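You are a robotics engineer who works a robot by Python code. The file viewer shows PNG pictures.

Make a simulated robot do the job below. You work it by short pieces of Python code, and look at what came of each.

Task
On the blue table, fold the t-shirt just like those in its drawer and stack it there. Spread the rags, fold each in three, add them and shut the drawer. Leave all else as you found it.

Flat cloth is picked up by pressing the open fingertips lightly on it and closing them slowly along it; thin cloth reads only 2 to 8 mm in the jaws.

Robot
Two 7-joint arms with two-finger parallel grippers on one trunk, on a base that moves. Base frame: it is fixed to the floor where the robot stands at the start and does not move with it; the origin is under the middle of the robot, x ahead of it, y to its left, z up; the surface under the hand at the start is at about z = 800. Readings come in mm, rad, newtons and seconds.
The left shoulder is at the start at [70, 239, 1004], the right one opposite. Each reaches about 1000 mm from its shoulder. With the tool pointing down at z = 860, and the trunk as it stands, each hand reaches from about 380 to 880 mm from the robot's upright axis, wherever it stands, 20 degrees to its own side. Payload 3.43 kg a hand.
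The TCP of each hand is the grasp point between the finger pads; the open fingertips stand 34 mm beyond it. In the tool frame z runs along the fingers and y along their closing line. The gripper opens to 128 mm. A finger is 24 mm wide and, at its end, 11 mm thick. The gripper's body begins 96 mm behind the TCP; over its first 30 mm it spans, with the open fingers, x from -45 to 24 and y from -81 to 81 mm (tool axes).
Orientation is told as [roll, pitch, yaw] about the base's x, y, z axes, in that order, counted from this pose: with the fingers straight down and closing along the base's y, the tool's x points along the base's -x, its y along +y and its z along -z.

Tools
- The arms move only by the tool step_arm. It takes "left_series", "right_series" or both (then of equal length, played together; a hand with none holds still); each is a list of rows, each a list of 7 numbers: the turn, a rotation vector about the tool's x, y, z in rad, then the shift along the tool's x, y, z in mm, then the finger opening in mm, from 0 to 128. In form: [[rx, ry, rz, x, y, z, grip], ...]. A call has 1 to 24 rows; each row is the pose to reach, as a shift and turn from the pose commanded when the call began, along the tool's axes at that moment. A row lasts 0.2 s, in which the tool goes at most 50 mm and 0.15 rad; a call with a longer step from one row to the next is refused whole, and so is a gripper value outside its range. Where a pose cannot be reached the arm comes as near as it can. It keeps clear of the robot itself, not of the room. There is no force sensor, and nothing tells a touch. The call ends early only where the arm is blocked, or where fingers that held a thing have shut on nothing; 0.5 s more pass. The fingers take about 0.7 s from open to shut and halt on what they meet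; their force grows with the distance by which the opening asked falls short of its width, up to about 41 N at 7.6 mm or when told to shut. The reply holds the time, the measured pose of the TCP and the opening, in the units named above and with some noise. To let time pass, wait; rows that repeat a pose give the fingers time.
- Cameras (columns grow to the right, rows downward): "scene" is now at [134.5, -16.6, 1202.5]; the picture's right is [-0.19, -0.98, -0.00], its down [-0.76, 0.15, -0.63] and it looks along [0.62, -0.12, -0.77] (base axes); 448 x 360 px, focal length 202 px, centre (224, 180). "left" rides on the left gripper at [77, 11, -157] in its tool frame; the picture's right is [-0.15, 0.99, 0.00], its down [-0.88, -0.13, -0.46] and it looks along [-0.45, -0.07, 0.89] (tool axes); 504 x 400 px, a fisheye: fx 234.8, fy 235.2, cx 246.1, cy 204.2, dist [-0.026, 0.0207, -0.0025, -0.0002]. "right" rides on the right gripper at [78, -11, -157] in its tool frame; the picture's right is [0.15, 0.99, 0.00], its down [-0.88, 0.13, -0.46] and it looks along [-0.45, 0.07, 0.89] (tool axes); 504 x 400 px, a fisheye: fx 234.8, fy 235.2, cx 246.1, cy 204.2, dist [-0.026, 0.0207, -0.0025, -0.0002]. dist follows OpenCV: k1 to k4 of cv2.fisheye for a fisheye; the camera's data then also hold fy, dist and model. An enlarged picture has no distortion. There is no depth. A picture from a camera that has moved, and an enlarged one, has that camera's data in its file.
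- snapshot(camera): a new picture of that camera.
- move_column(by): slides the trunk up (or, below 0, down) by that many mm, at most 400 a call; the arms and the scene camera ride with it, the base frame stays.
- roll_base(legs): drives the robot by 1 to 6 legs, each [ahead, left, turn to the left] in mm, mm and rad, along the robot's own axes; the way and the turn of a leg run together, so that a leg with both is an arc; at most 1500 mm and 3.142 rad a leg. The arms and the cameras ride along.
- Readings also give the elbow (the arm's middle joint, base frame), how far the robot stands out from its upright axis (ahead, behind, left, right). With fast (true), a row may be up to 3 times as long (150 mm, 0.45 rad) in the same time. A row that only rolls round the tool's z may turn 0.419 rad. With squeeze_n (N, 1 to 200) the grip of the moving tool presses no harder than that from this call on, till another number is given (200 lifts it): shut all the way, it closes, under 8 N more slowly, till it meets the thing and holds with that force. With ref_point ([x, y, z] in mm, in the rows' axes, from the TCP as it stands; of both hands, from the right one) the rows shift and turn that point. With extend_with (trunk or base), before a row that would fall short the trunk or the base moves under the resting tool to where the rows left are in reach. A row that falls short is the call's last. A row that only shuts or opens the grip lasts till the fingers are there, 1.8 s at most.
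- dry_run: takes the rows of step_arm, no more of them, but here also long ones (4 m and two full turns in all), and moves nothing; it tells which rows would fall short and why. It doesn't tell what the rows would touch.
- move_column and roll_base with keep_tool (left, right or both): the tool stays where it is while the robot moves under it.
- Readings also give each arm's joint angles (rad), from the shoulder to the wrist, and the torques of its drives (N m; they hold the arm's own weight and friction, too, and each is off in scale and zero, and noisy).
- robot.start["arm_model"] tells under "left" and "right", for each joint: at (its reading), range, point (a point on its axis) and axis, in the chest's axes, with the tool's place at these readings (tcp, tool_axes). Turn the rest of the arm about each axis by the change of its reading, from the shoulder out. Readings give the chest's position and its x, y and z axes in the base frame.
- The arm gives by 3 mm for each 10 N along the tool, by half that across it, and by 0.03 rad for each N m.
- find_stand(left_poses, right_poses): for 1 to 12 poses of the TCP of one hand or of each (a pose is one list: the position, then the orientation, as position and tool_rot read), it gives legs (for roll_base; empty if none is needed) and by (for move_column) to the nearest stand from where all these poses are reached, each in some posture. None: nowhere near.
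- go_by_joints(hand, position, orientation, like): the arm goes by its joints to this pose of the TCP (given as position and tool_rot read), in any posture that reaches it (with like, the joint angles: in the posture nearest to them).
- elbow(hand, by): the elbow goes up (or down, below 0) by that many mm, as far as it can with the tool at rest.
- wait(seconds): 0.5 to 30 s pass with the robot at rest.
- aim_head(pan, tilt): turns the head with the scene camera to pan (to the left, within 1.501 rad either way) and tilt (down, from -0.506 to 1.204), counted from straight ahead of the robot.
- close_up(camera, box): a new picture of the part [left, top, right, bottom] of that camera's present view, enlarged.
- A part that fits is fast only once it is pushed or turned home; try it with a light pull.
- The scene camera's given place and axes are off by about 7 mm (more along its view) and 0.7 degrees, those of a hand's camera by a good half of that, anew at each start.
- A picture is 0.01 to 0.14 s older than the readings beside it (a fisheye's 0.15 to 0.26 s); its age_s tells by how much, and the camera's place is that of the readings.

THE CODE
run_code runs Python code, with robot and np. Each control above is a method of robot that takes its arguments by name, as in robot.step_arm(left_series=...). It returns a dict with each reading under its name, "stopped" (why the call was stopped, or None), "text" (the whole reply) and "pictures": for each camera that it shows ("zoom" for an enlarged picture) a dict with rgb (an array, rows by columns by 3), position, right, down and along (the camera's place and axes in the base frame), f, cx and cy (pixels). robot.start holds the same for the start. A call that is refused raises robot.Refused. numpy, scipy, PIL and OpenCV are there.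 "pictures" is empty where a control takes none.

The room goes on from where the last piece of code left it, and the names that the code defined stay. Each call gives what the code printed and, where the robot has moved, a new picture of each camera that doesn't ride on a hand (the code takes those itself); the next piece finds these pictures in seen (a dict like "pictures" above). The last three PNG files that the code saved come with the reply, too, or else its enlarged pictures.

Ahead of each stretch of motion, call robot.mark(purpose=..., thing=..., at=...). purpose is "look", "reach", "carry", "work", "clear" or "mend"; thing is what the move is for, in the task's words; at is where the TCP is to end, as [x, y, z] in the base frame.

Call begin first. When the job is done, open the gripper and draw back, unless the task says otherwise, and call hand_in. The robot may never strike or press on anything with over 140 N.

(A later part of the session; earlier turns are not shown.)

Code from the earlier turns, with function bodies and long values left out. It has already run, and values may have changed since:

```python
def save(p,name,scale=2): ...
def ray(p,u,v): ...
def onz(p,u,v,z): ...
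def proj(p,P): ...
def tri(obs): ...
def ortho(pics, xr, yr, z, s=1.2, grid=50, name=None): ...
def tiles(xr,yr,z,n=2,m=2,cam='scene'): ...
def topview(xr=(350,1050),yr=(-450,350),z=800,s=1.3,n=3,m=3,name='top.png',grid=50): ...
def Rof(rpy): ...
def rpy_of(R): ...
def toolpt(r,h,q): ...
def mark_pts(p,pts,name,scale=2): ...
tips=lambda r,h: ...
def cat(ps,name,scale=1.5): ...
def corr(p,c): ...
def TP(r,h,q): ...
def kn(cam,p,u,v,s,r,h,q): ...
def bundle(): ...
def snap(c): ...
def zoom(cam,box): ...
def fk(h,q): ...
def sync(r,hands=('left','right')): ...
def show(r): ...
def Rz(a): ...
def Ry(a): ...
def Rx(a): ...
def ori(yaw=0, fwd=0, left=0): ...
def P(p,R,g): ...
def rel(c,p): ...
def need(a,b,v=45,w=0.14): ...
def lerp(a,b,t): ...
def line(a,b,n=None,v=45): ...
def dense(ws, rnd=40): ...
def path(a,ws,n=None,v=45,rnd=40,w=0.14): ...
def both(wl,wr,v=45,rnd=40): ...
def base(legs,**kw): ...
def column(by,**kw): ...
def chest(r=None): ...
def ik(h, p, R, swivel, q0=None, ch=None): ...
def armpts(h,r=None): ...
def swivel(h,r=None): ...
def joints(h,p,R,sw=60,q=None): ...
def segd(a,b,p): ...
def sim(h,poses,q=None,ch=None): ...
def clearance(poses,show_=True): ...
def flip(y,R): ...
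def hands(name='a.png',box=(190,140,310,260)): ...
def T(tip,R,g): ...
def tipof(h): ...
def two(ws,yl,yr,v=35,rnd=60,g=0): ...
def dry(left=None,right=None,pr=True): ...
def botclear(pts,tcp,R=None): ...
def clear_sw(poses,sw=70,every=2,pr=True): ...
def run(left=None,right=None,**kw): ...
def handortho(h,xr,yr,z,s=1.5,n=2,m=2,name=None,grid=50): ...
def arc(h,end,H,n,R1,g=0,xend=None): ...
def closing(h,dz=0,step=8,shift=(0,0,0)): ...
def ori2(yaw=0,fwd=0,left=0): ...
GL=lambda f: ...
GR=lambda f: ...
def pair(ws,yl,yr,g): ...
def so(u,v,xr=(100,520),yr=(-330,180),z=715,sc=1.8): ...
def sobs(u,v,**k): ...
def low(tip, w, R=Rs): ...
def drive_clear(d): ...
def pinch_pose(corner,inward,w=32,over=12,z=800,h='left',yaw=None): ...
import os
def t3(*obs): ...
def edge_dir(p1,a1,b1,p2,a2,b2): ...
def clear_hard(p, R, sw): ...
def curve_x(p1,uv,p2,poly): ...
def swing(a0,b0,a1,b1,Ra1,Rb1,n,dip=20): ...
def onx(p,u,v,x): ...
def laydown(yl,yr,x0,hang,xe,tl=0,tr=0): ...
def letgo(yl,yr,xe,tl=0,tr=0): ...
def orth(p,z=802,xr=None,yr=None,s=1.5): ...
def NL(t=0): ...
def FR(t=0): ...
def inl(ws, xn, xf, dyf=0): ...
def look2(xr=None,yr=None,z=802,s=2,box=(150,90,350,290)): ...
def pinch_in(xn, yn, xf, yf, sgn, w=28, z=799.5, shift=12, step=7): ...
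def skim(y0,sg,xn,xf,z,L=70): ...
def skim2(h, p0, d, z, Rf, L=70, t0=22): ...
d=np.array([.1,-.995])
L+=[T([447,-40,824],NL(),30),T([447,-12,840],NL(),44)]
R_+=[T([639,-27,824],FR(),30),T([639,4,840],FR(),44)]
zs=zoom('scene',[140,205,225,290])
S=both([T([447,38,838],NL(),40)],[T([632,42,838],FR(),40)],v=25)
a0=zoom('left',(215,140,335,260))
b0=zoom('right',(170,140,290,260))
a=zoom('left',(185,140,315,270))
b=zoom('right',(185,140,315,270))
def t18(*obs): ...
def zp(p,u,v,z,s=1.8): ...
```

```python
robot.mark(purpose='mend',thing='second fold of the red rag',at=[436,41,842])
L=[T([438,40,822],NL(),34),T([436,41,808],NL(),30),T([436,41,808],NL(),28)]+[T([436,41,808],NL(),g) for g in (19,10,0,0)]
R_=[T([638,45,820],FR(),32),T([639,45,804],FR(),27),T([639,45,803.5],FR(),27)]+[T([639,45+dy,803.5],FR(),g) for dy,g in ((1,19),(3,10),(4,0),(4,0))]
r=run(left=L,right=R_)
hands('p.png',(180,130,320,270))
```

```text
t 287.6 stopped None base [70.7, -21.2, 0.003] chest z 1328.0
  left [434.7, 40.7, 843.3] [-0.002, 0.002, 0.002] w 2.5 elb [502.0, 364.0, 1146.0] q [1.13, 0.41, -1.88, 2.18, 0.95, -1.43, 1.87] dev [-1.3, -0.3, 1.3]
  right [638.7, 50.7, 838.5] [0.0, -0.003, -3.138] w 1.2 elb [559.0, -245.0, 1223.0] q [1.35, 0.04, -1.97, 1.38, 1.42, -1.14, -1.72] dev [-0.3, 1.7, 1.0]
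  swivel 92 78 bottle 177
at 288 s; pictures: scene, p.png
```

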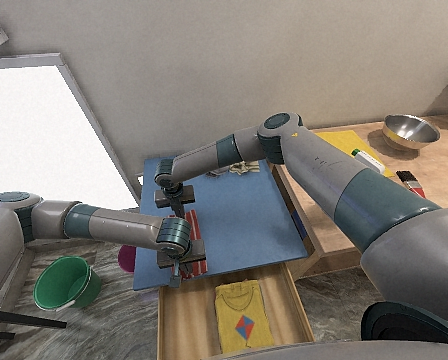

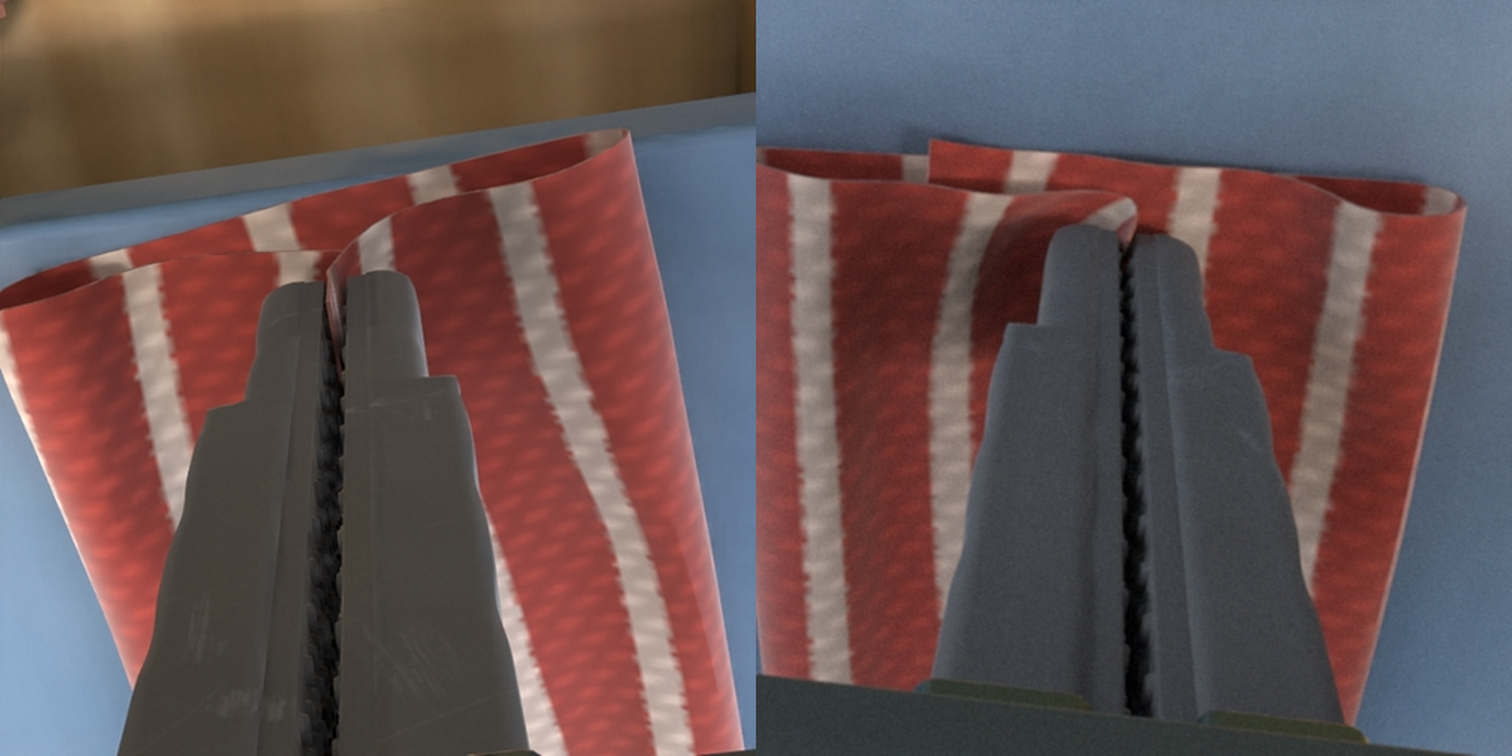

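```python
robot.mark(purpose='mend',thing='second fold of the red rag',at=[437,0,842])
r=run(left=arc('left',[436,8,811],16,5,NL(18)),right=arc('right',[642,14,810],18,5,FR(18)))
a,b=look2((390,700),(-80,220),z=805)
```

```text
t 289.2 stopped None base [70.7, -21.2, 0.003] chest z 1328.0
  left [434.9, -3.8, 844.2] [0.312, 0.002, 0.002] w 1.9 elb [528.0, 240.0, 1142.0] q [1.14, 0.12, -1.9, 1.96, 1.14, -1.7, 1.95] dev [-1.1, -1.3, 0.9]
  right [641.7, 4.7, 843.7] [-0.314, -0.002, -3.136] w 1.2 elb [541.0, -363.0, 1206.0] q [1.3, 0.32, -1.88, 1.57, 1.37, -0.88, -1.83] dev [-0.3, 1.2, 1.4]
  swivel 95 82 bottle 63
at 289 s; pictures: scene, h.png, o.png
```

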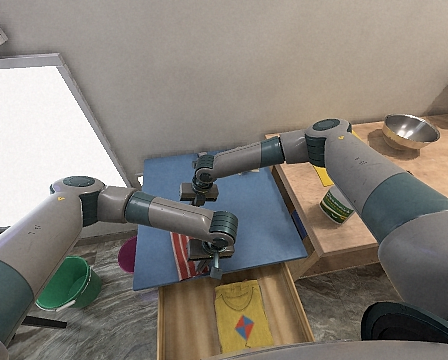

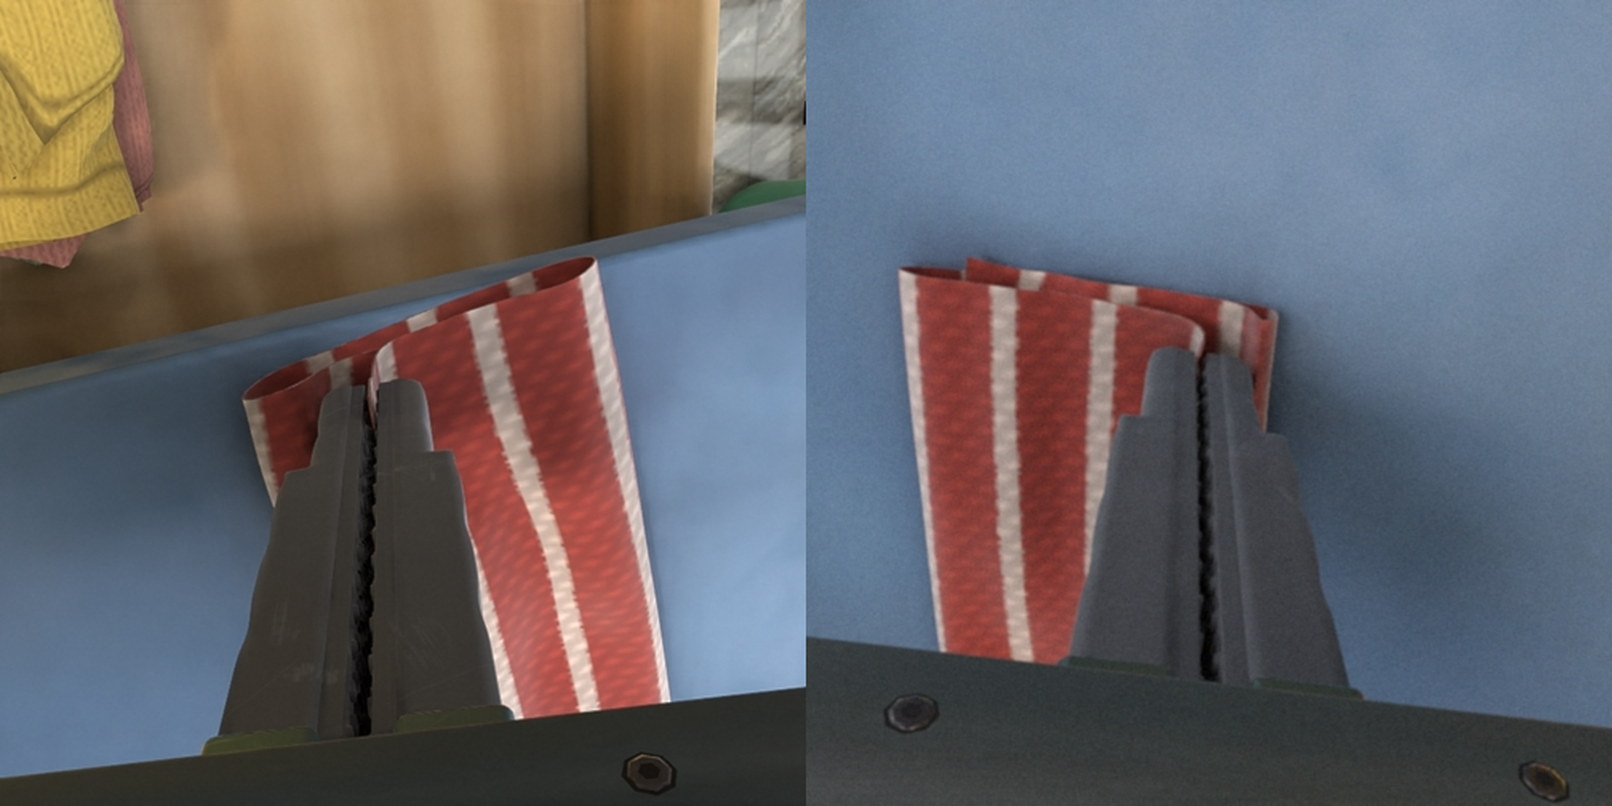

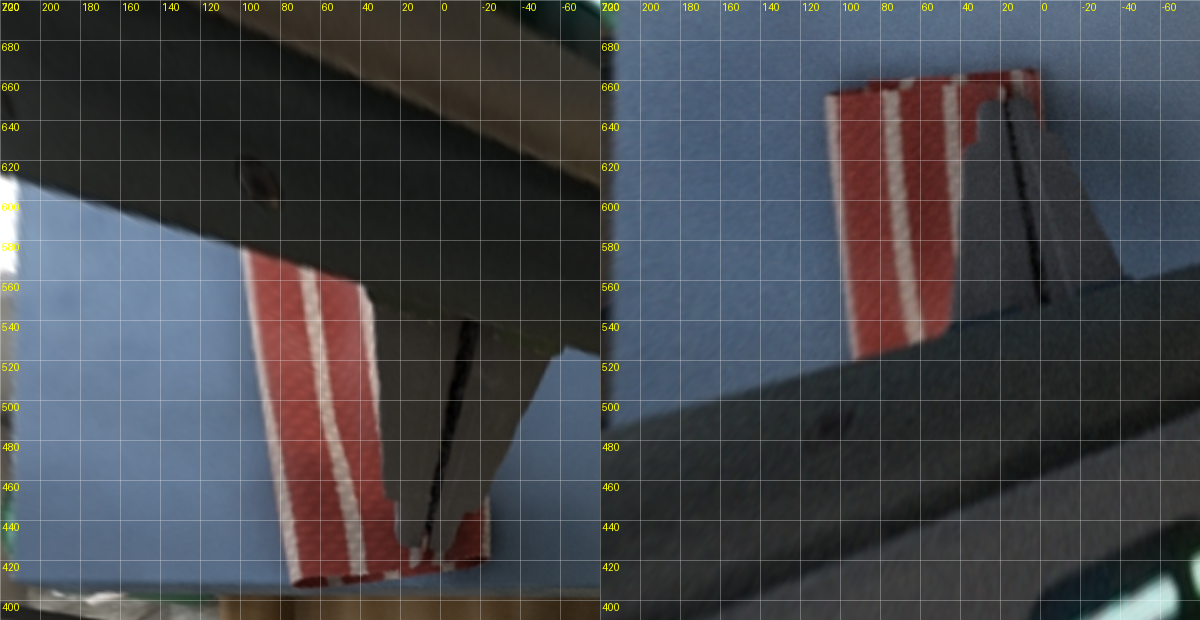

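```python
def bite(x,yc,Rf,w=40,z=799.5,t=4,n=6):
    s=[T([x,yc,z],Rf(t),w)]*2
    s+=[T([x,yc+(w/2-3)*min(1,(i+.8)/n),z],Rf(t),w*(1-(i+1)/n)) for i in range(n)]
    return s+[T([x,yc+w/2-3,z],Rf(t),0)]
L=[T([436,2,816],NL(13),14),T([440,-10,818],NL(7),36),T([444,-12,812],NL(4),40)]+bite(444,-12,NL)
R_=[T([642,10,816],FR(13),14),T([641,5,818],FR(7),36),T([640,6,812],FR(4),40)]+bite(640,6,FR)
robot.mark(purpose='reach',thing='folded red rag',at=list(L[-1][0]))
r=run(left=L,right=R_)
hands('p.png',(180,130,320,270))
```

```text
t 292.0 stopped None base [70.7, -21.2, 0.003] chest z 1327.4
  left [443.2, -0.2, 836.8] [0.065, -0.003, -0.002] w 2.2 elb [517.0, 308.0, 1138.0] q [1.13, 0.28, -1.87, 2.06, 1.0, -1.5, 1.89] dev [-0.8, -2.8, 3.4]
  right [639.9, 21.4, 836.1] [-0.072, -0.002, -3.136] w 1.6 elb [558.0, -290.0, 1220.0] q [1.35, 0.14, -1.96, 1.47, 1.38, -1.07, -1.74] dev [-0.1, 0.8, 2.7]
  swivel 95 78 bottle 134
at 292 s; pictures: scene, p.png
```

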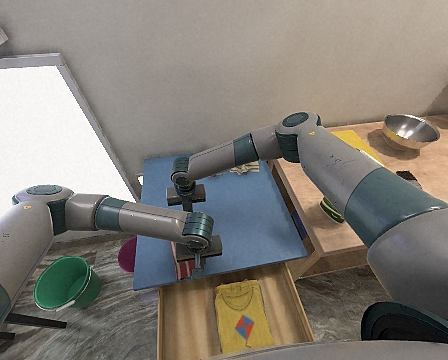

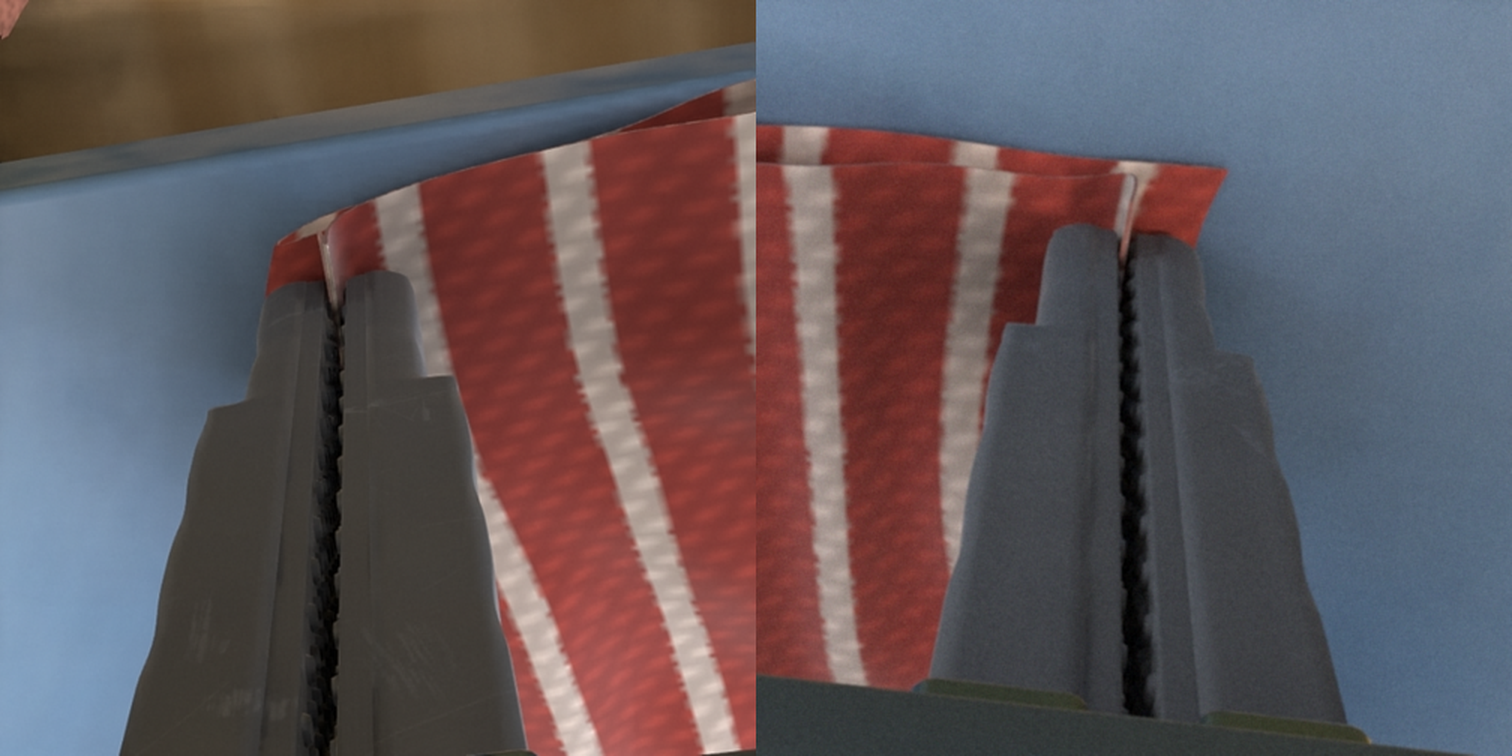

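```python
robot.mark(purpose='mend',thing='folded red rag',at=[443,27,864])
def relay(x,y,Rf,yc,x2):
    return [T([x,y-1,806],Rf(4),0),T([x,y-8,806],Rf(3),14),T([x,y-22,806],Rf(0),16),T([x,y-36,807],Rf(0),16),T([x,y-38,822],Rf(0),30),T([(x+x2)/2,(y-38+yc)/2,830],Rf(0),50),T([x2,yc,830],Rf(0),62)]
r=run(left=relay(444,5,NL,24,445),right=relay(640,23,FR,48,634))
a,b=look2((390,700),(-80,220),z=804)
```

```text
t 293.9 stopped None base [70.7, -21.1, 0.003] chest z 1327.7
  left [444.0, 23.4, 864.9] [-0.003, 0.0, -0.002] w 61.7 elb [513.0, 350.0, 1156.0] q [1.16, 0.38, -1.84, 2.17, 1.01, -1.46, 1.88] dev [-1.0, -0.6, 0.9]
  right [634.4, 49.5, 865.4] [-0.002, -0.005, -3.138] w 61.4 elb [564.0, -253.0, 1242.0] q [1.4, 0.06, -1.96, 1.45, 1.43, -1.16, -1.69] dev [0.4, 1.5, 1.4]
  swivel 93 77 bottle 177
at 294 s; pictures: scene, h.png, o.png
```

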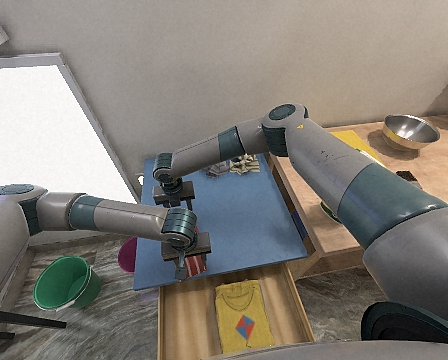

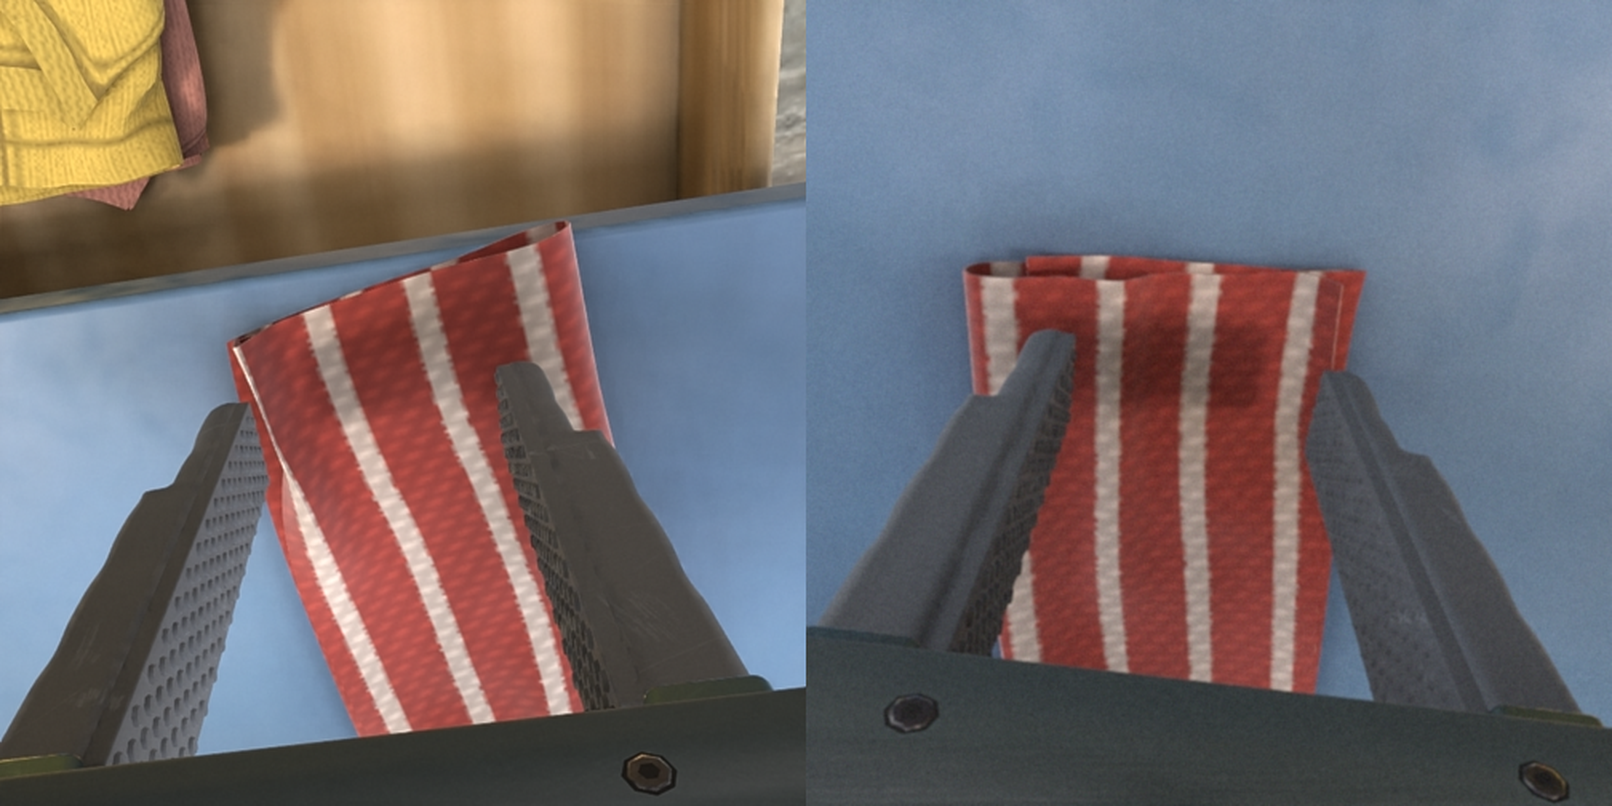

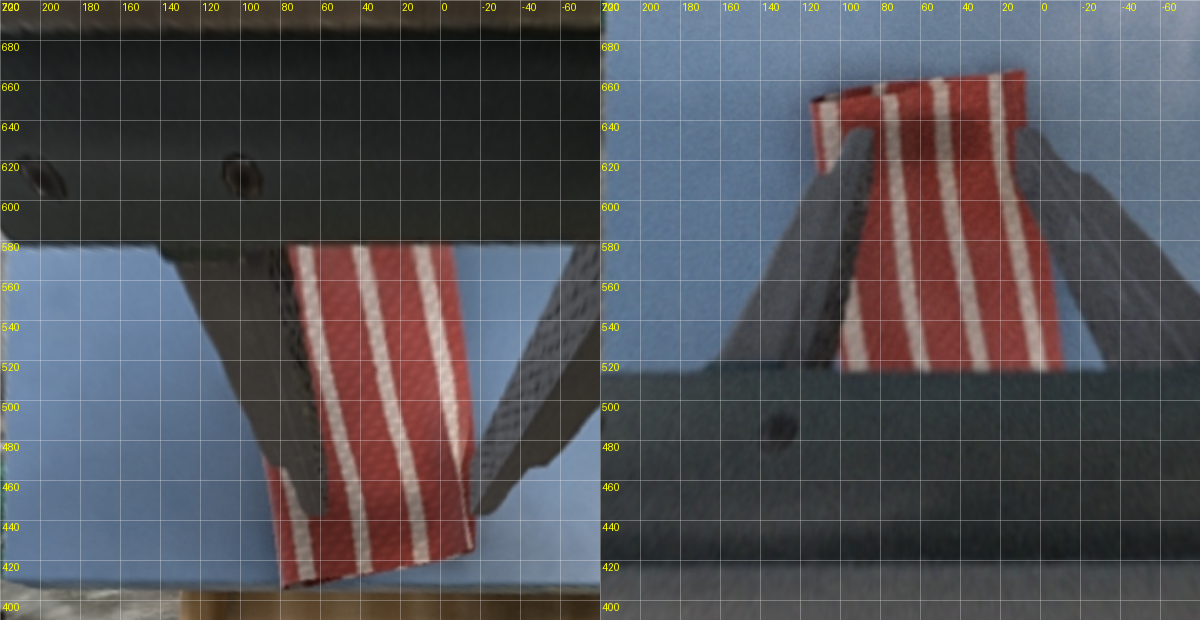

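```python
def ridge(h,x,y,R,w=62,z=799,step=8):
    n=int(np.ceil(w/step))
    return [T([x,y,z+13],R,w),T([x,y,z],R,w),T([x,y,z],R,w)]+[T([x,y,z],R,w*(1-(i+1)/n)) for i in range(n)]+[T([x,y,z],R,0)]
robot.mark(purpose='reach',thing='folded red rag',at=[443,32,833])
r=run(left=[T([444,29,822],ori(5),62)]+ridge('left',443,32,ori(7)),right=[T([633,55,822],ori(185),62)]+ridge('right',633,57,ori(187)))
hands('p.png',(170,120,330,280))
```

```text
t 297.4 stopped None base [70.7, -21.1, 0.003] chest z 1327.6
  left [442.5, 31.4, 837.3] [-0.004, -0.003, 0.124] w 4.3 elb [500.0, 358.0, 1137.0] q [1.1, 0.4, -1.85, 2.14, 0.95, -1.44, 1.96] dev [-0.5, -0.6, 4.3]
  right [632.5, 59.5, 836.5] [0.0, -0.002, -3.012] w 4.0 elb [558.0, -238.0, 1220.0] q [1.35, 0.02, -1.97, 1.38, 1.41, -1.14, -1.83] dev [-0.5, 2.5, 3.5]
  swivel 94 78 bottle 183
at 297 s; pictures: scene, p.png
```

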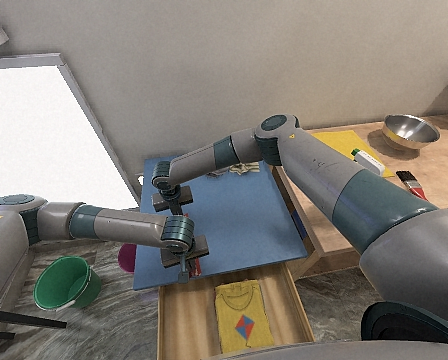

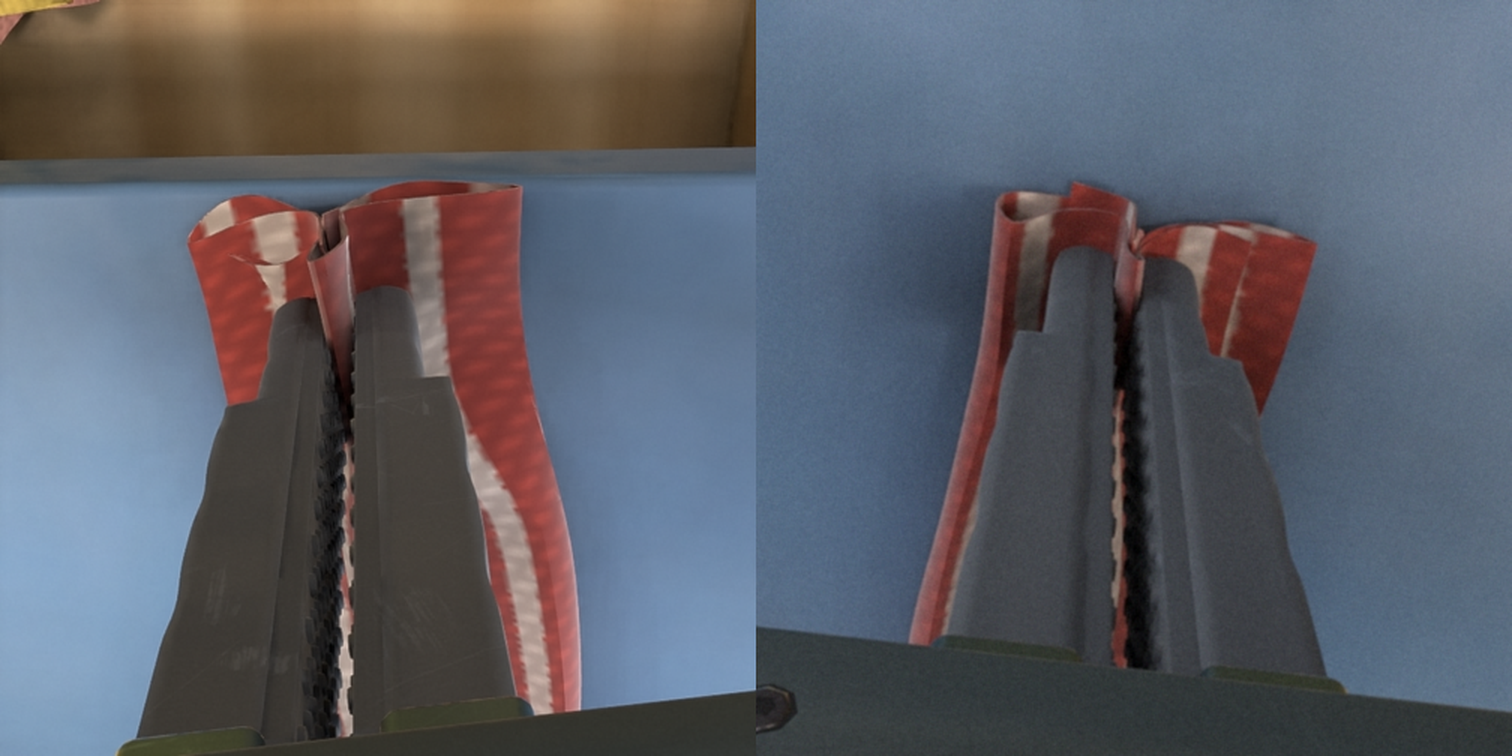

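```python
dry(left=[T([392,68,860],NL(),0),T([392,68,666],NL(),0)],right=[T([584,68,860],FR(),0),T([584,68,666],FR(),0)])
S=both([T([443,34,835],ori(7),0),T([415,66,860],NL(),0)],[T([633,58,835],ori(187),0),T([607,66,860],FR(),0)],v=22,rnd=25)
robot.mark(purpose='carry',thing='folded red rag to the drawer',at=[180,66,702])
r=run(**S)
hands('p.png',(160,110,340,290))
zs=zoom('scene',[130,200,230,300]);save(zs,'zs.png',1.5)
print(drive_clear([-212,0,0]))
```

```text
DRY every row is in reach
t 299.8 stopped None base [70.7, -21.2, 0.003] chest z 1328.8
  left [414.7, 65.1, 894.3] [-0.004, 0.0, -0.004] w 3.7 elb [503.0, 388.0, 1170.0] q [1.18, 0.47, -1.84, 2.34, 1.0, -1.51, 1.93] dev [-0.3, -0.9, 0.3]
  right [606.9, 67.5, 895.4] [0.0, -0.002, -3.138] w 4.0 elb [567.0, -245.0, 1259.0] q [1.44, 0.04, -1.93, 1.55, 1.43, -1.2, -1.58] dev [-0.1, 1.5, 1.4]
  swivel 92 78 bottle 192
191.9186879433799
at 300 s; pictures: scene, p.png, zs.png
```

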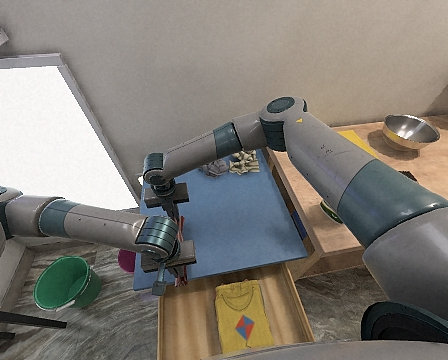

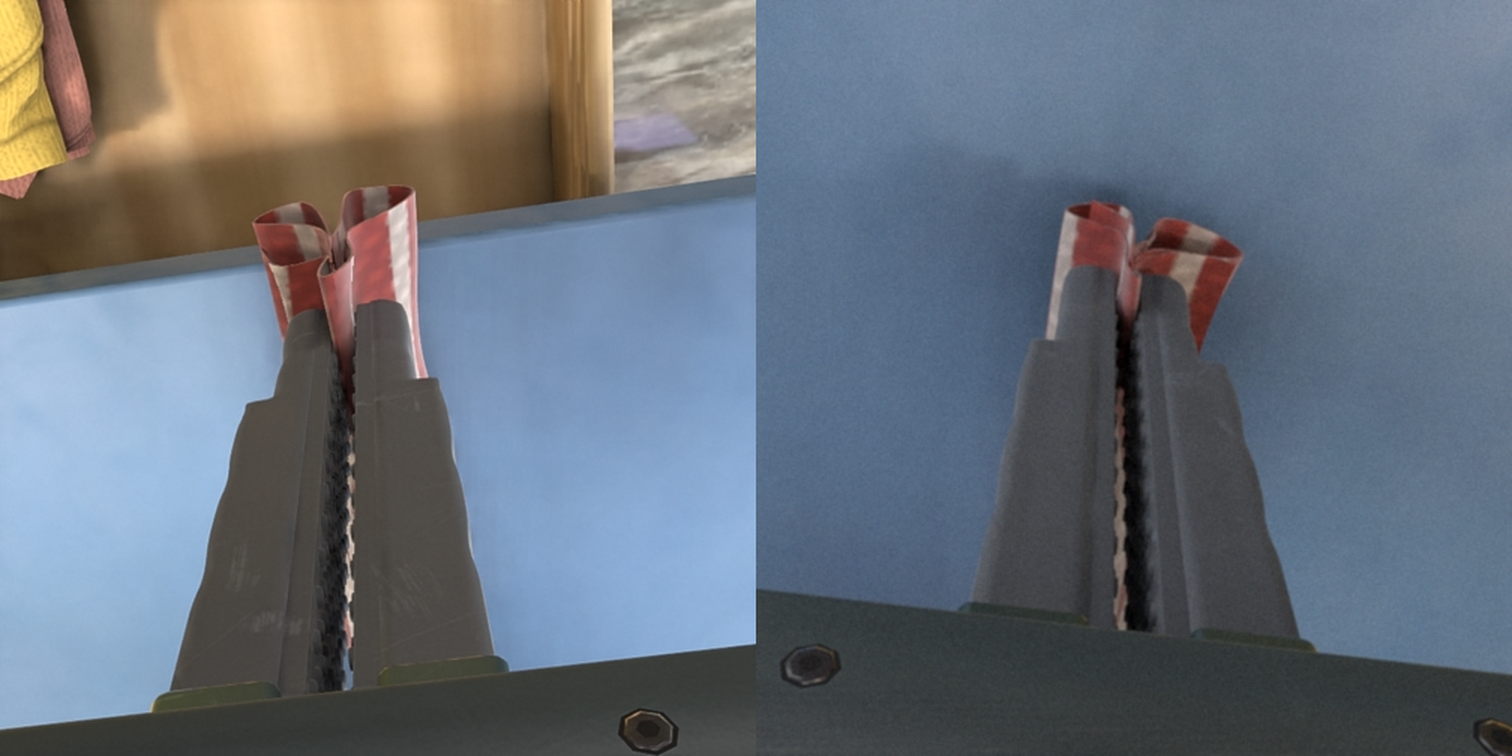

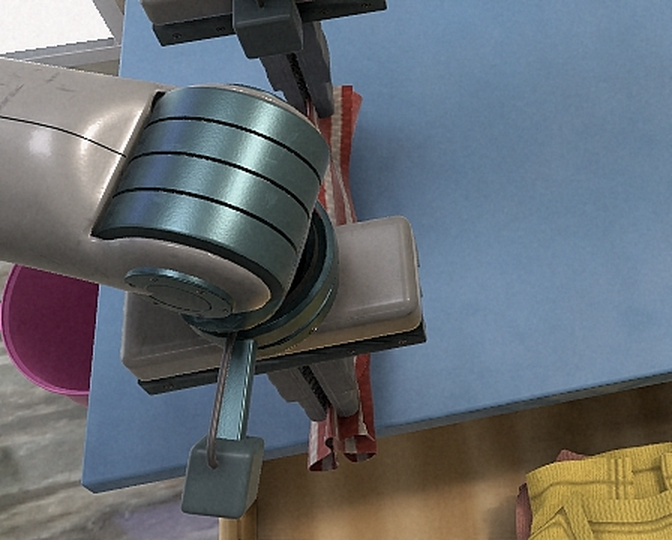

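```python
robot.mark(purpose='carry',thing='folded red rag to the drawer',at=[185,66,702])
r=base([[-225,0,0]])
pl=snap('left');pr=snap('right');cat([pl,pr],'h.png',1.6)
o=[orth(pl,665,(100,480),(-80,200),2),orth(pr,665,(100,480),(-80,200),2),orth(pl,762,(100,480),(-80,200),2),orth(pr,800,(100,480),(-80,200),2)];os.remove('_o.png');cat(o,'o.png',0.85)
```

```text
t 302.5 stopped None base [-152.8, -22.4, 0.006] chest z 1328.8
  left [190.2, 64.7, 894.6] [-0.004, 0.0, -0.002] w 3.7 elb [278.0, 387.0, 1170.0] q [1.18, 0.47, -1.84, 2.34, 1.0, -1.51, 1.93] dev [0.0, 0.0, 0.0]
  right [382.2, 66.7, 895.0] [0.0, -0.002, -3.138] w 4.0 elb [343.0, -246.0, 1259.0] q [1.43, 0.04, -1.93, 1.55, 1.43, -1.2, -1.58] dev [0.0, 0.0, 0.0]
at 302 s; pictures: scene, h.png, o.png
```

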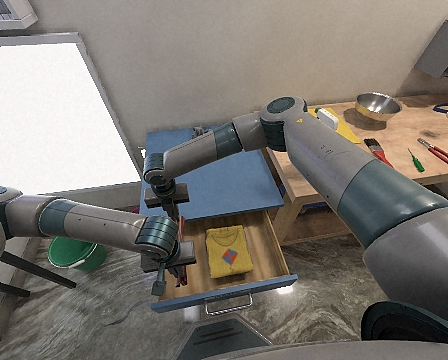

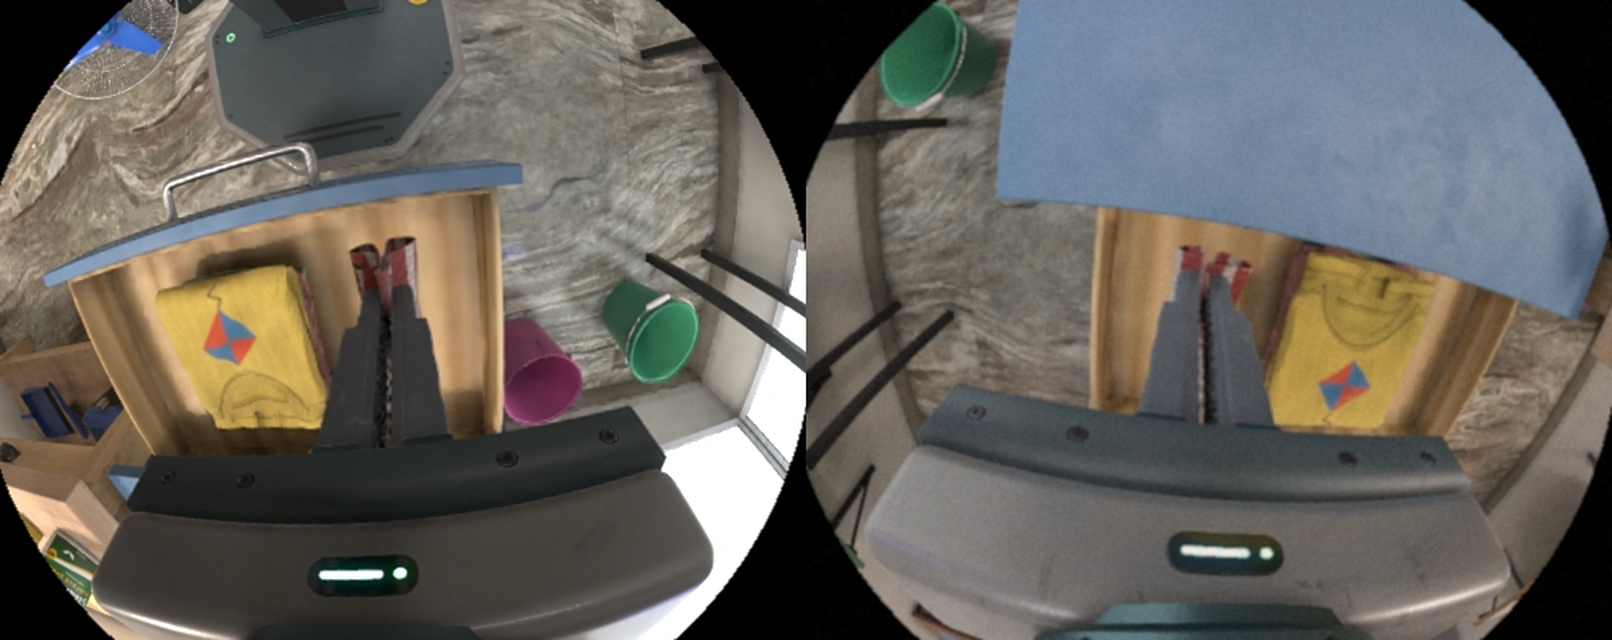

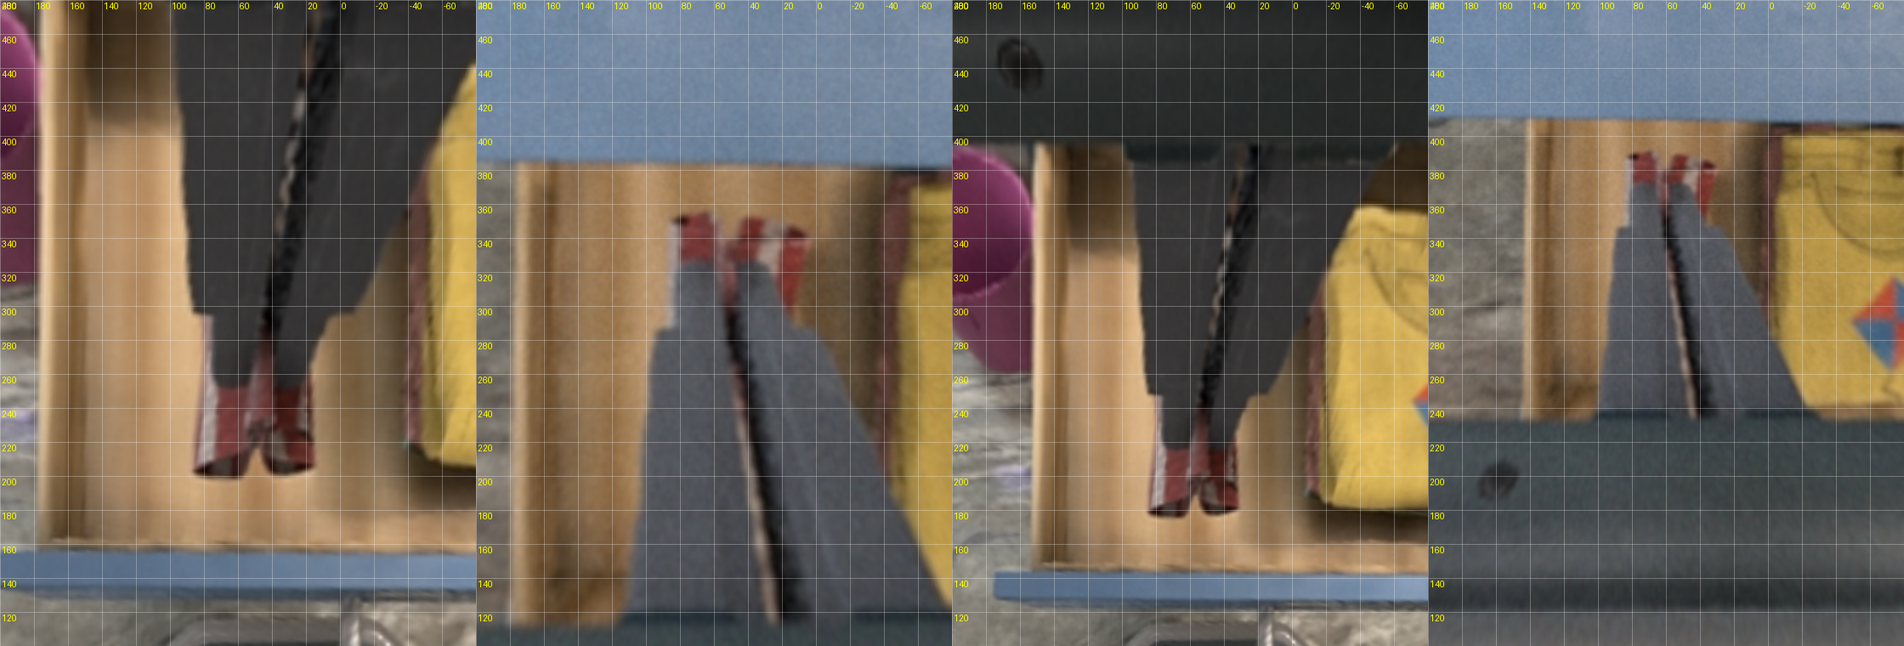

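```python
S=both([T([182,65,835],NL(),0),T([182,65,740],NL(),0),T([187,66,677],NL(),0)],[T([374,66,835],FR(),0),T([374,66,740],FR(),0),T([379,66,677],FR(),0)],v=30,rnd=25)
robot.mark(purpose='carry',thing='folded red rag to the drawer',at=[187,66,702])
r=run(**S)
hands('p.png',(160,110,340,290))
```

```text
t 304.4 stopped None base [-152.9, -22.4, 0.006] chest z 1329.6
  left [187.3, 66.0, 717.2] [-0.002, -0.007, -0.002] w 3.7 elb [230.0, 376.0, 1082.0] q [0.94, 0.44, -1.99, 1.96, 0.72, -1.26, 1.79] dev [0.3, 0.0, 6.2]
  right [378.4, 66.9, 716.0] [-0.002, -0.004, -3.136] w 4.0 elb [300.0, -206.0, 1138.0] q [1.14, -0.05, -2.04, 1.16, 1.3, -1.01, -1.74] dev [-0.6, 0.9, 5.0]
  swivel 91 80 bottle 280
at 304 s; pictures: scene, p.png
```

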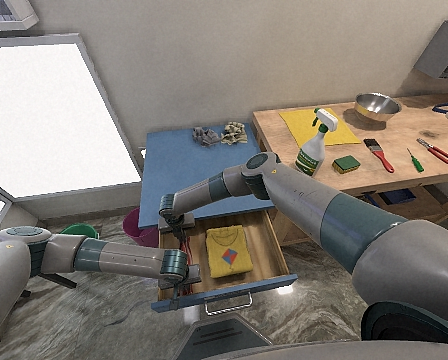

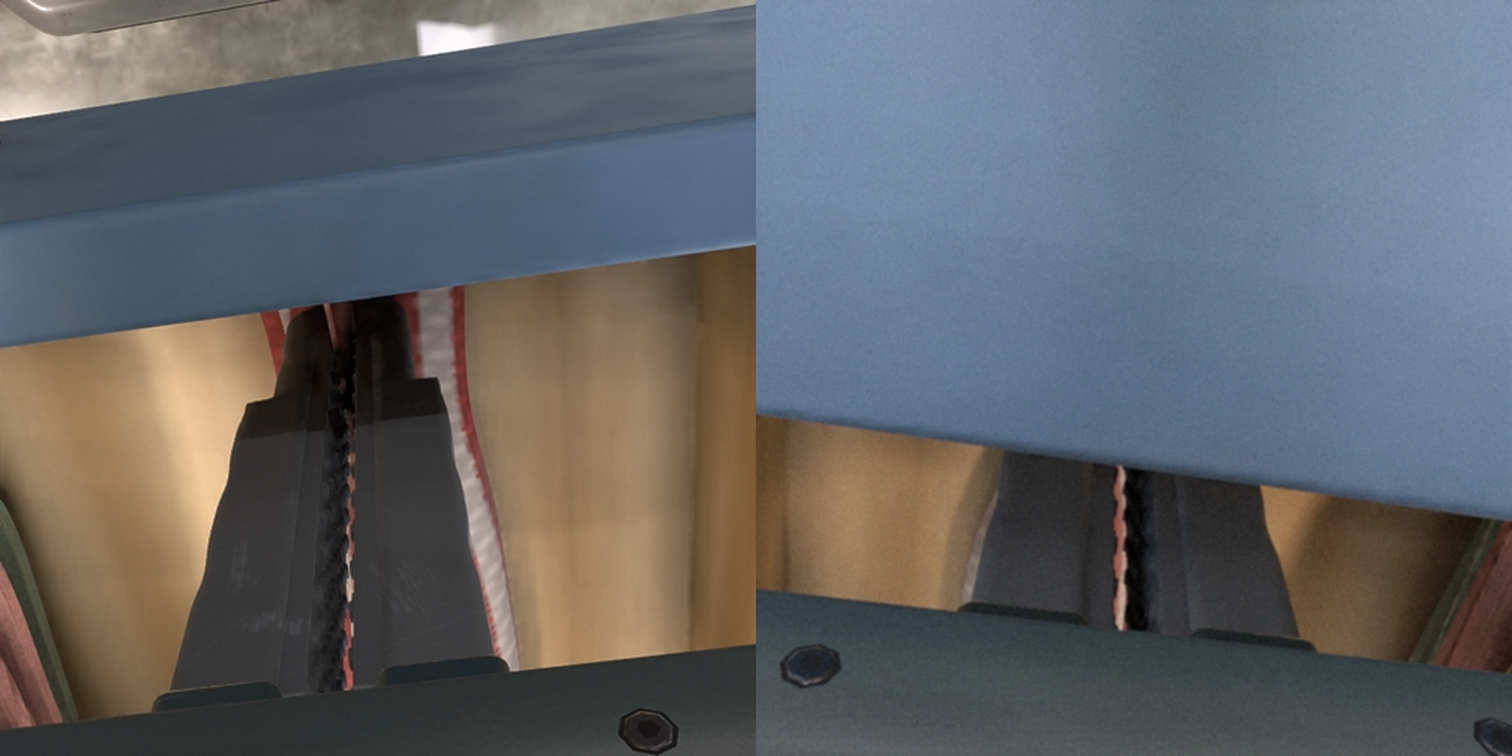

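```python
def unridge(x,y,R,z,w=62,step=9):
    n=int(np.ceil((w-4)/step));return [T([x,y,z],R,0)]+[T([x,y,z],R,4+(w-4)*(i+1)/n) for i in range(n)]+[T([x,y,z],R,w),T([x,y,z+14],R,w),T([x,y,z+45],R,w)]
zs0=zoom('scene',[140,215,230,310])
robot.mark(purpose='clear',thing='folded red rag',at=[187,66,800])
L=unridge(187,66,NL(),680.5)+[T([187,66,765],NL(),62),T([187,66,800],NL(),62)]
R_=unridge(379,66,FR(),679.7)+[T([379,66,765],FR(),62),T([379,66,800],FR(),62)]
r=run(left=L,right=R_)
zs=zoom('scene',[140,215,230,310]);cat([zs0,zs],'zs.png',1.8)
hands('p.png',(150,110,350,310))
```

```text
t 308.7 stopped None base [-152.8, -22.4, 0.006] chest z 1329.1
  left [187.1, 66.9, 833.9] [0.0, 0.002, 0.002] w 61.7 elb [261.0, 388.0, 1137.0] q [1.09, 0.47, -1.91, 2.24, 0.88, -1.44, 1.89] dev [0.1, 0.9, -0.1]
  right [378.7, 66.2, 833.7] [-0.002, 0.0, 3.138] w 62.0 elb [334.0, -237.0, 1219.0] q [1.34, 0.02, -1.99, 1.46, 1.36, -1.13, -1.6] dev [-0.3, 0.2, -0.3]
  swivel 92 78 bottle 253
at 309 s; pictures: scene, zs.png, p.png
```

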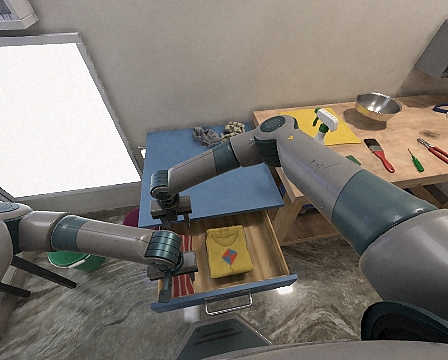

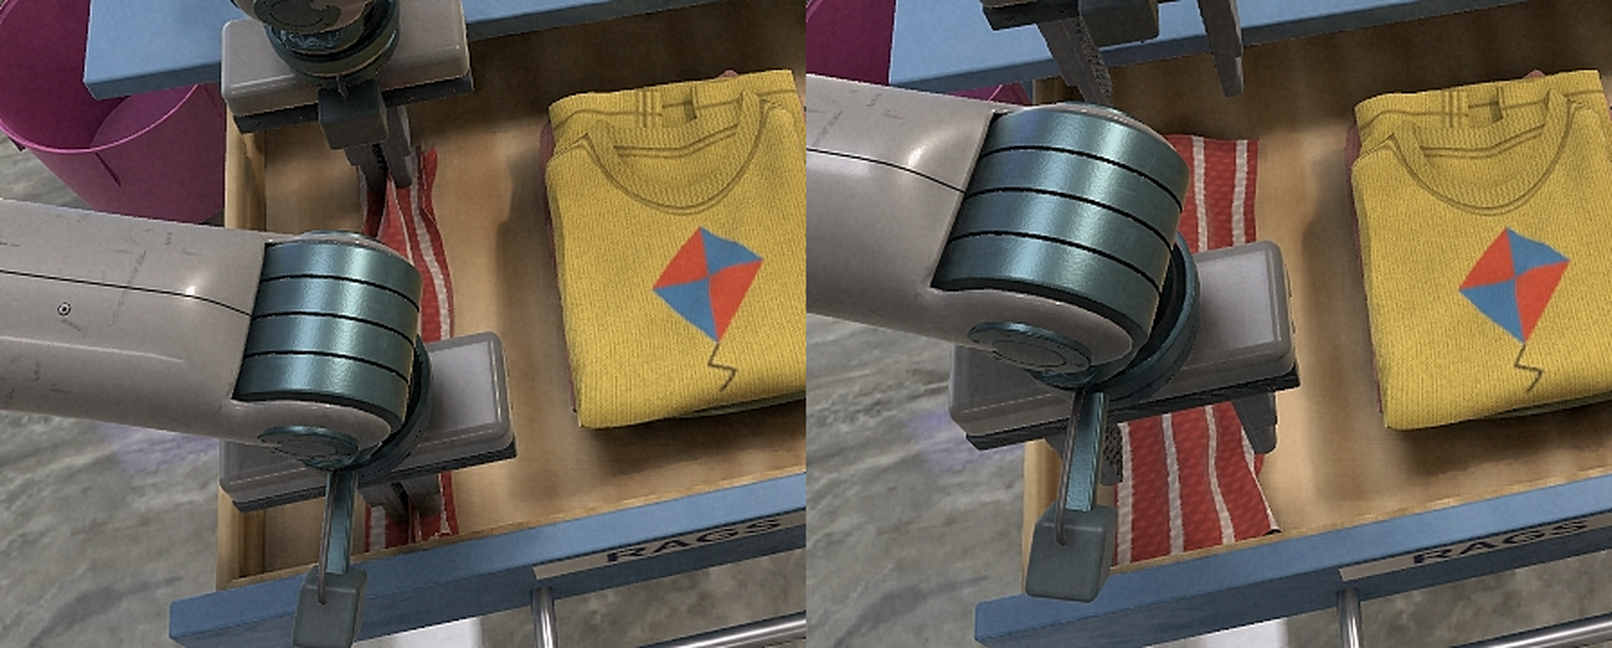

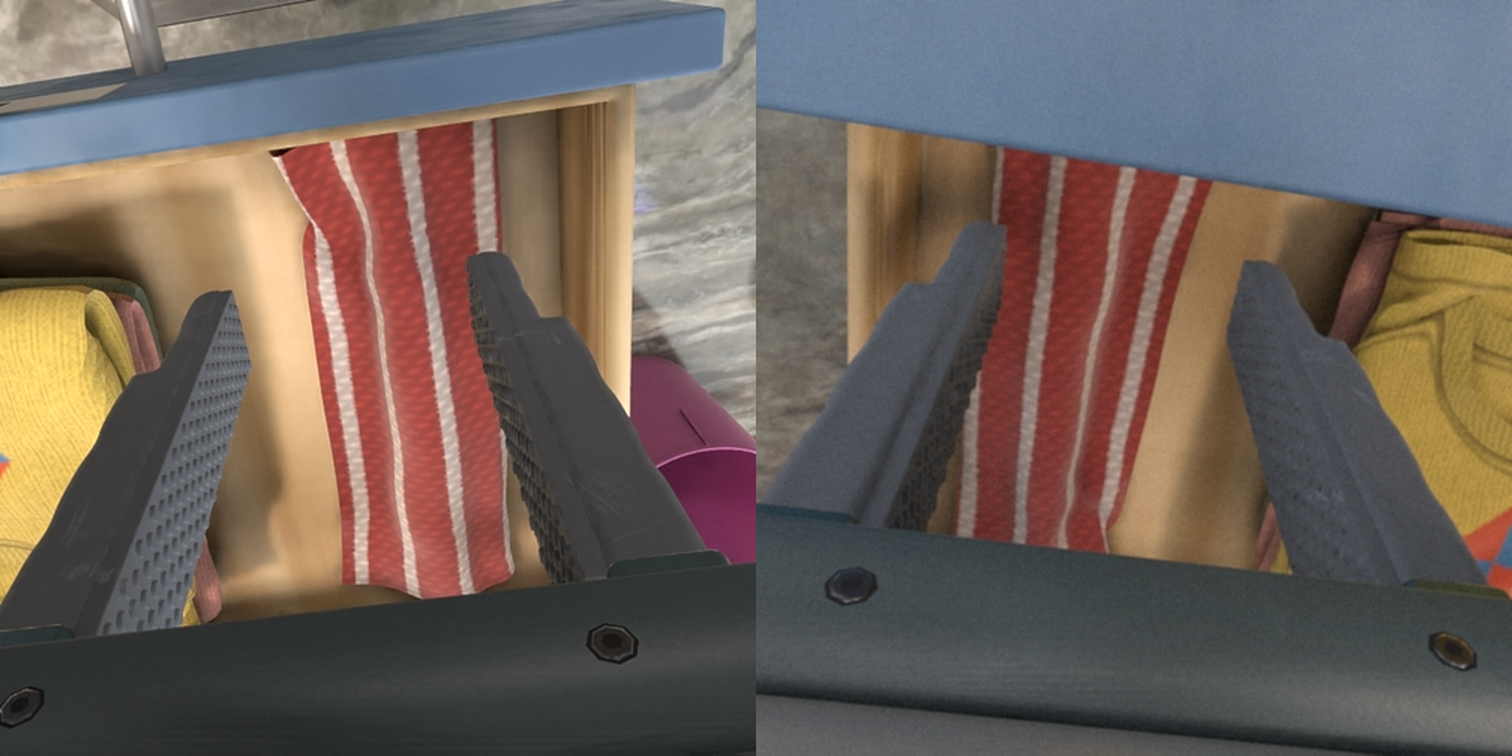

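```python
a=zoom('left',(170,125,330,285));b=zoom('right',(170,125,330,285))
o=[orth(a,684,(140,430),(-30,160),3),orth(b,684,(140,430),(-30,160),3),orth(zs,684,(140,430),(-30,160),3)];os.remove('_o.png');cat(o,'o.png',1)
```

```text
at 309 s; pictures: o.png
```

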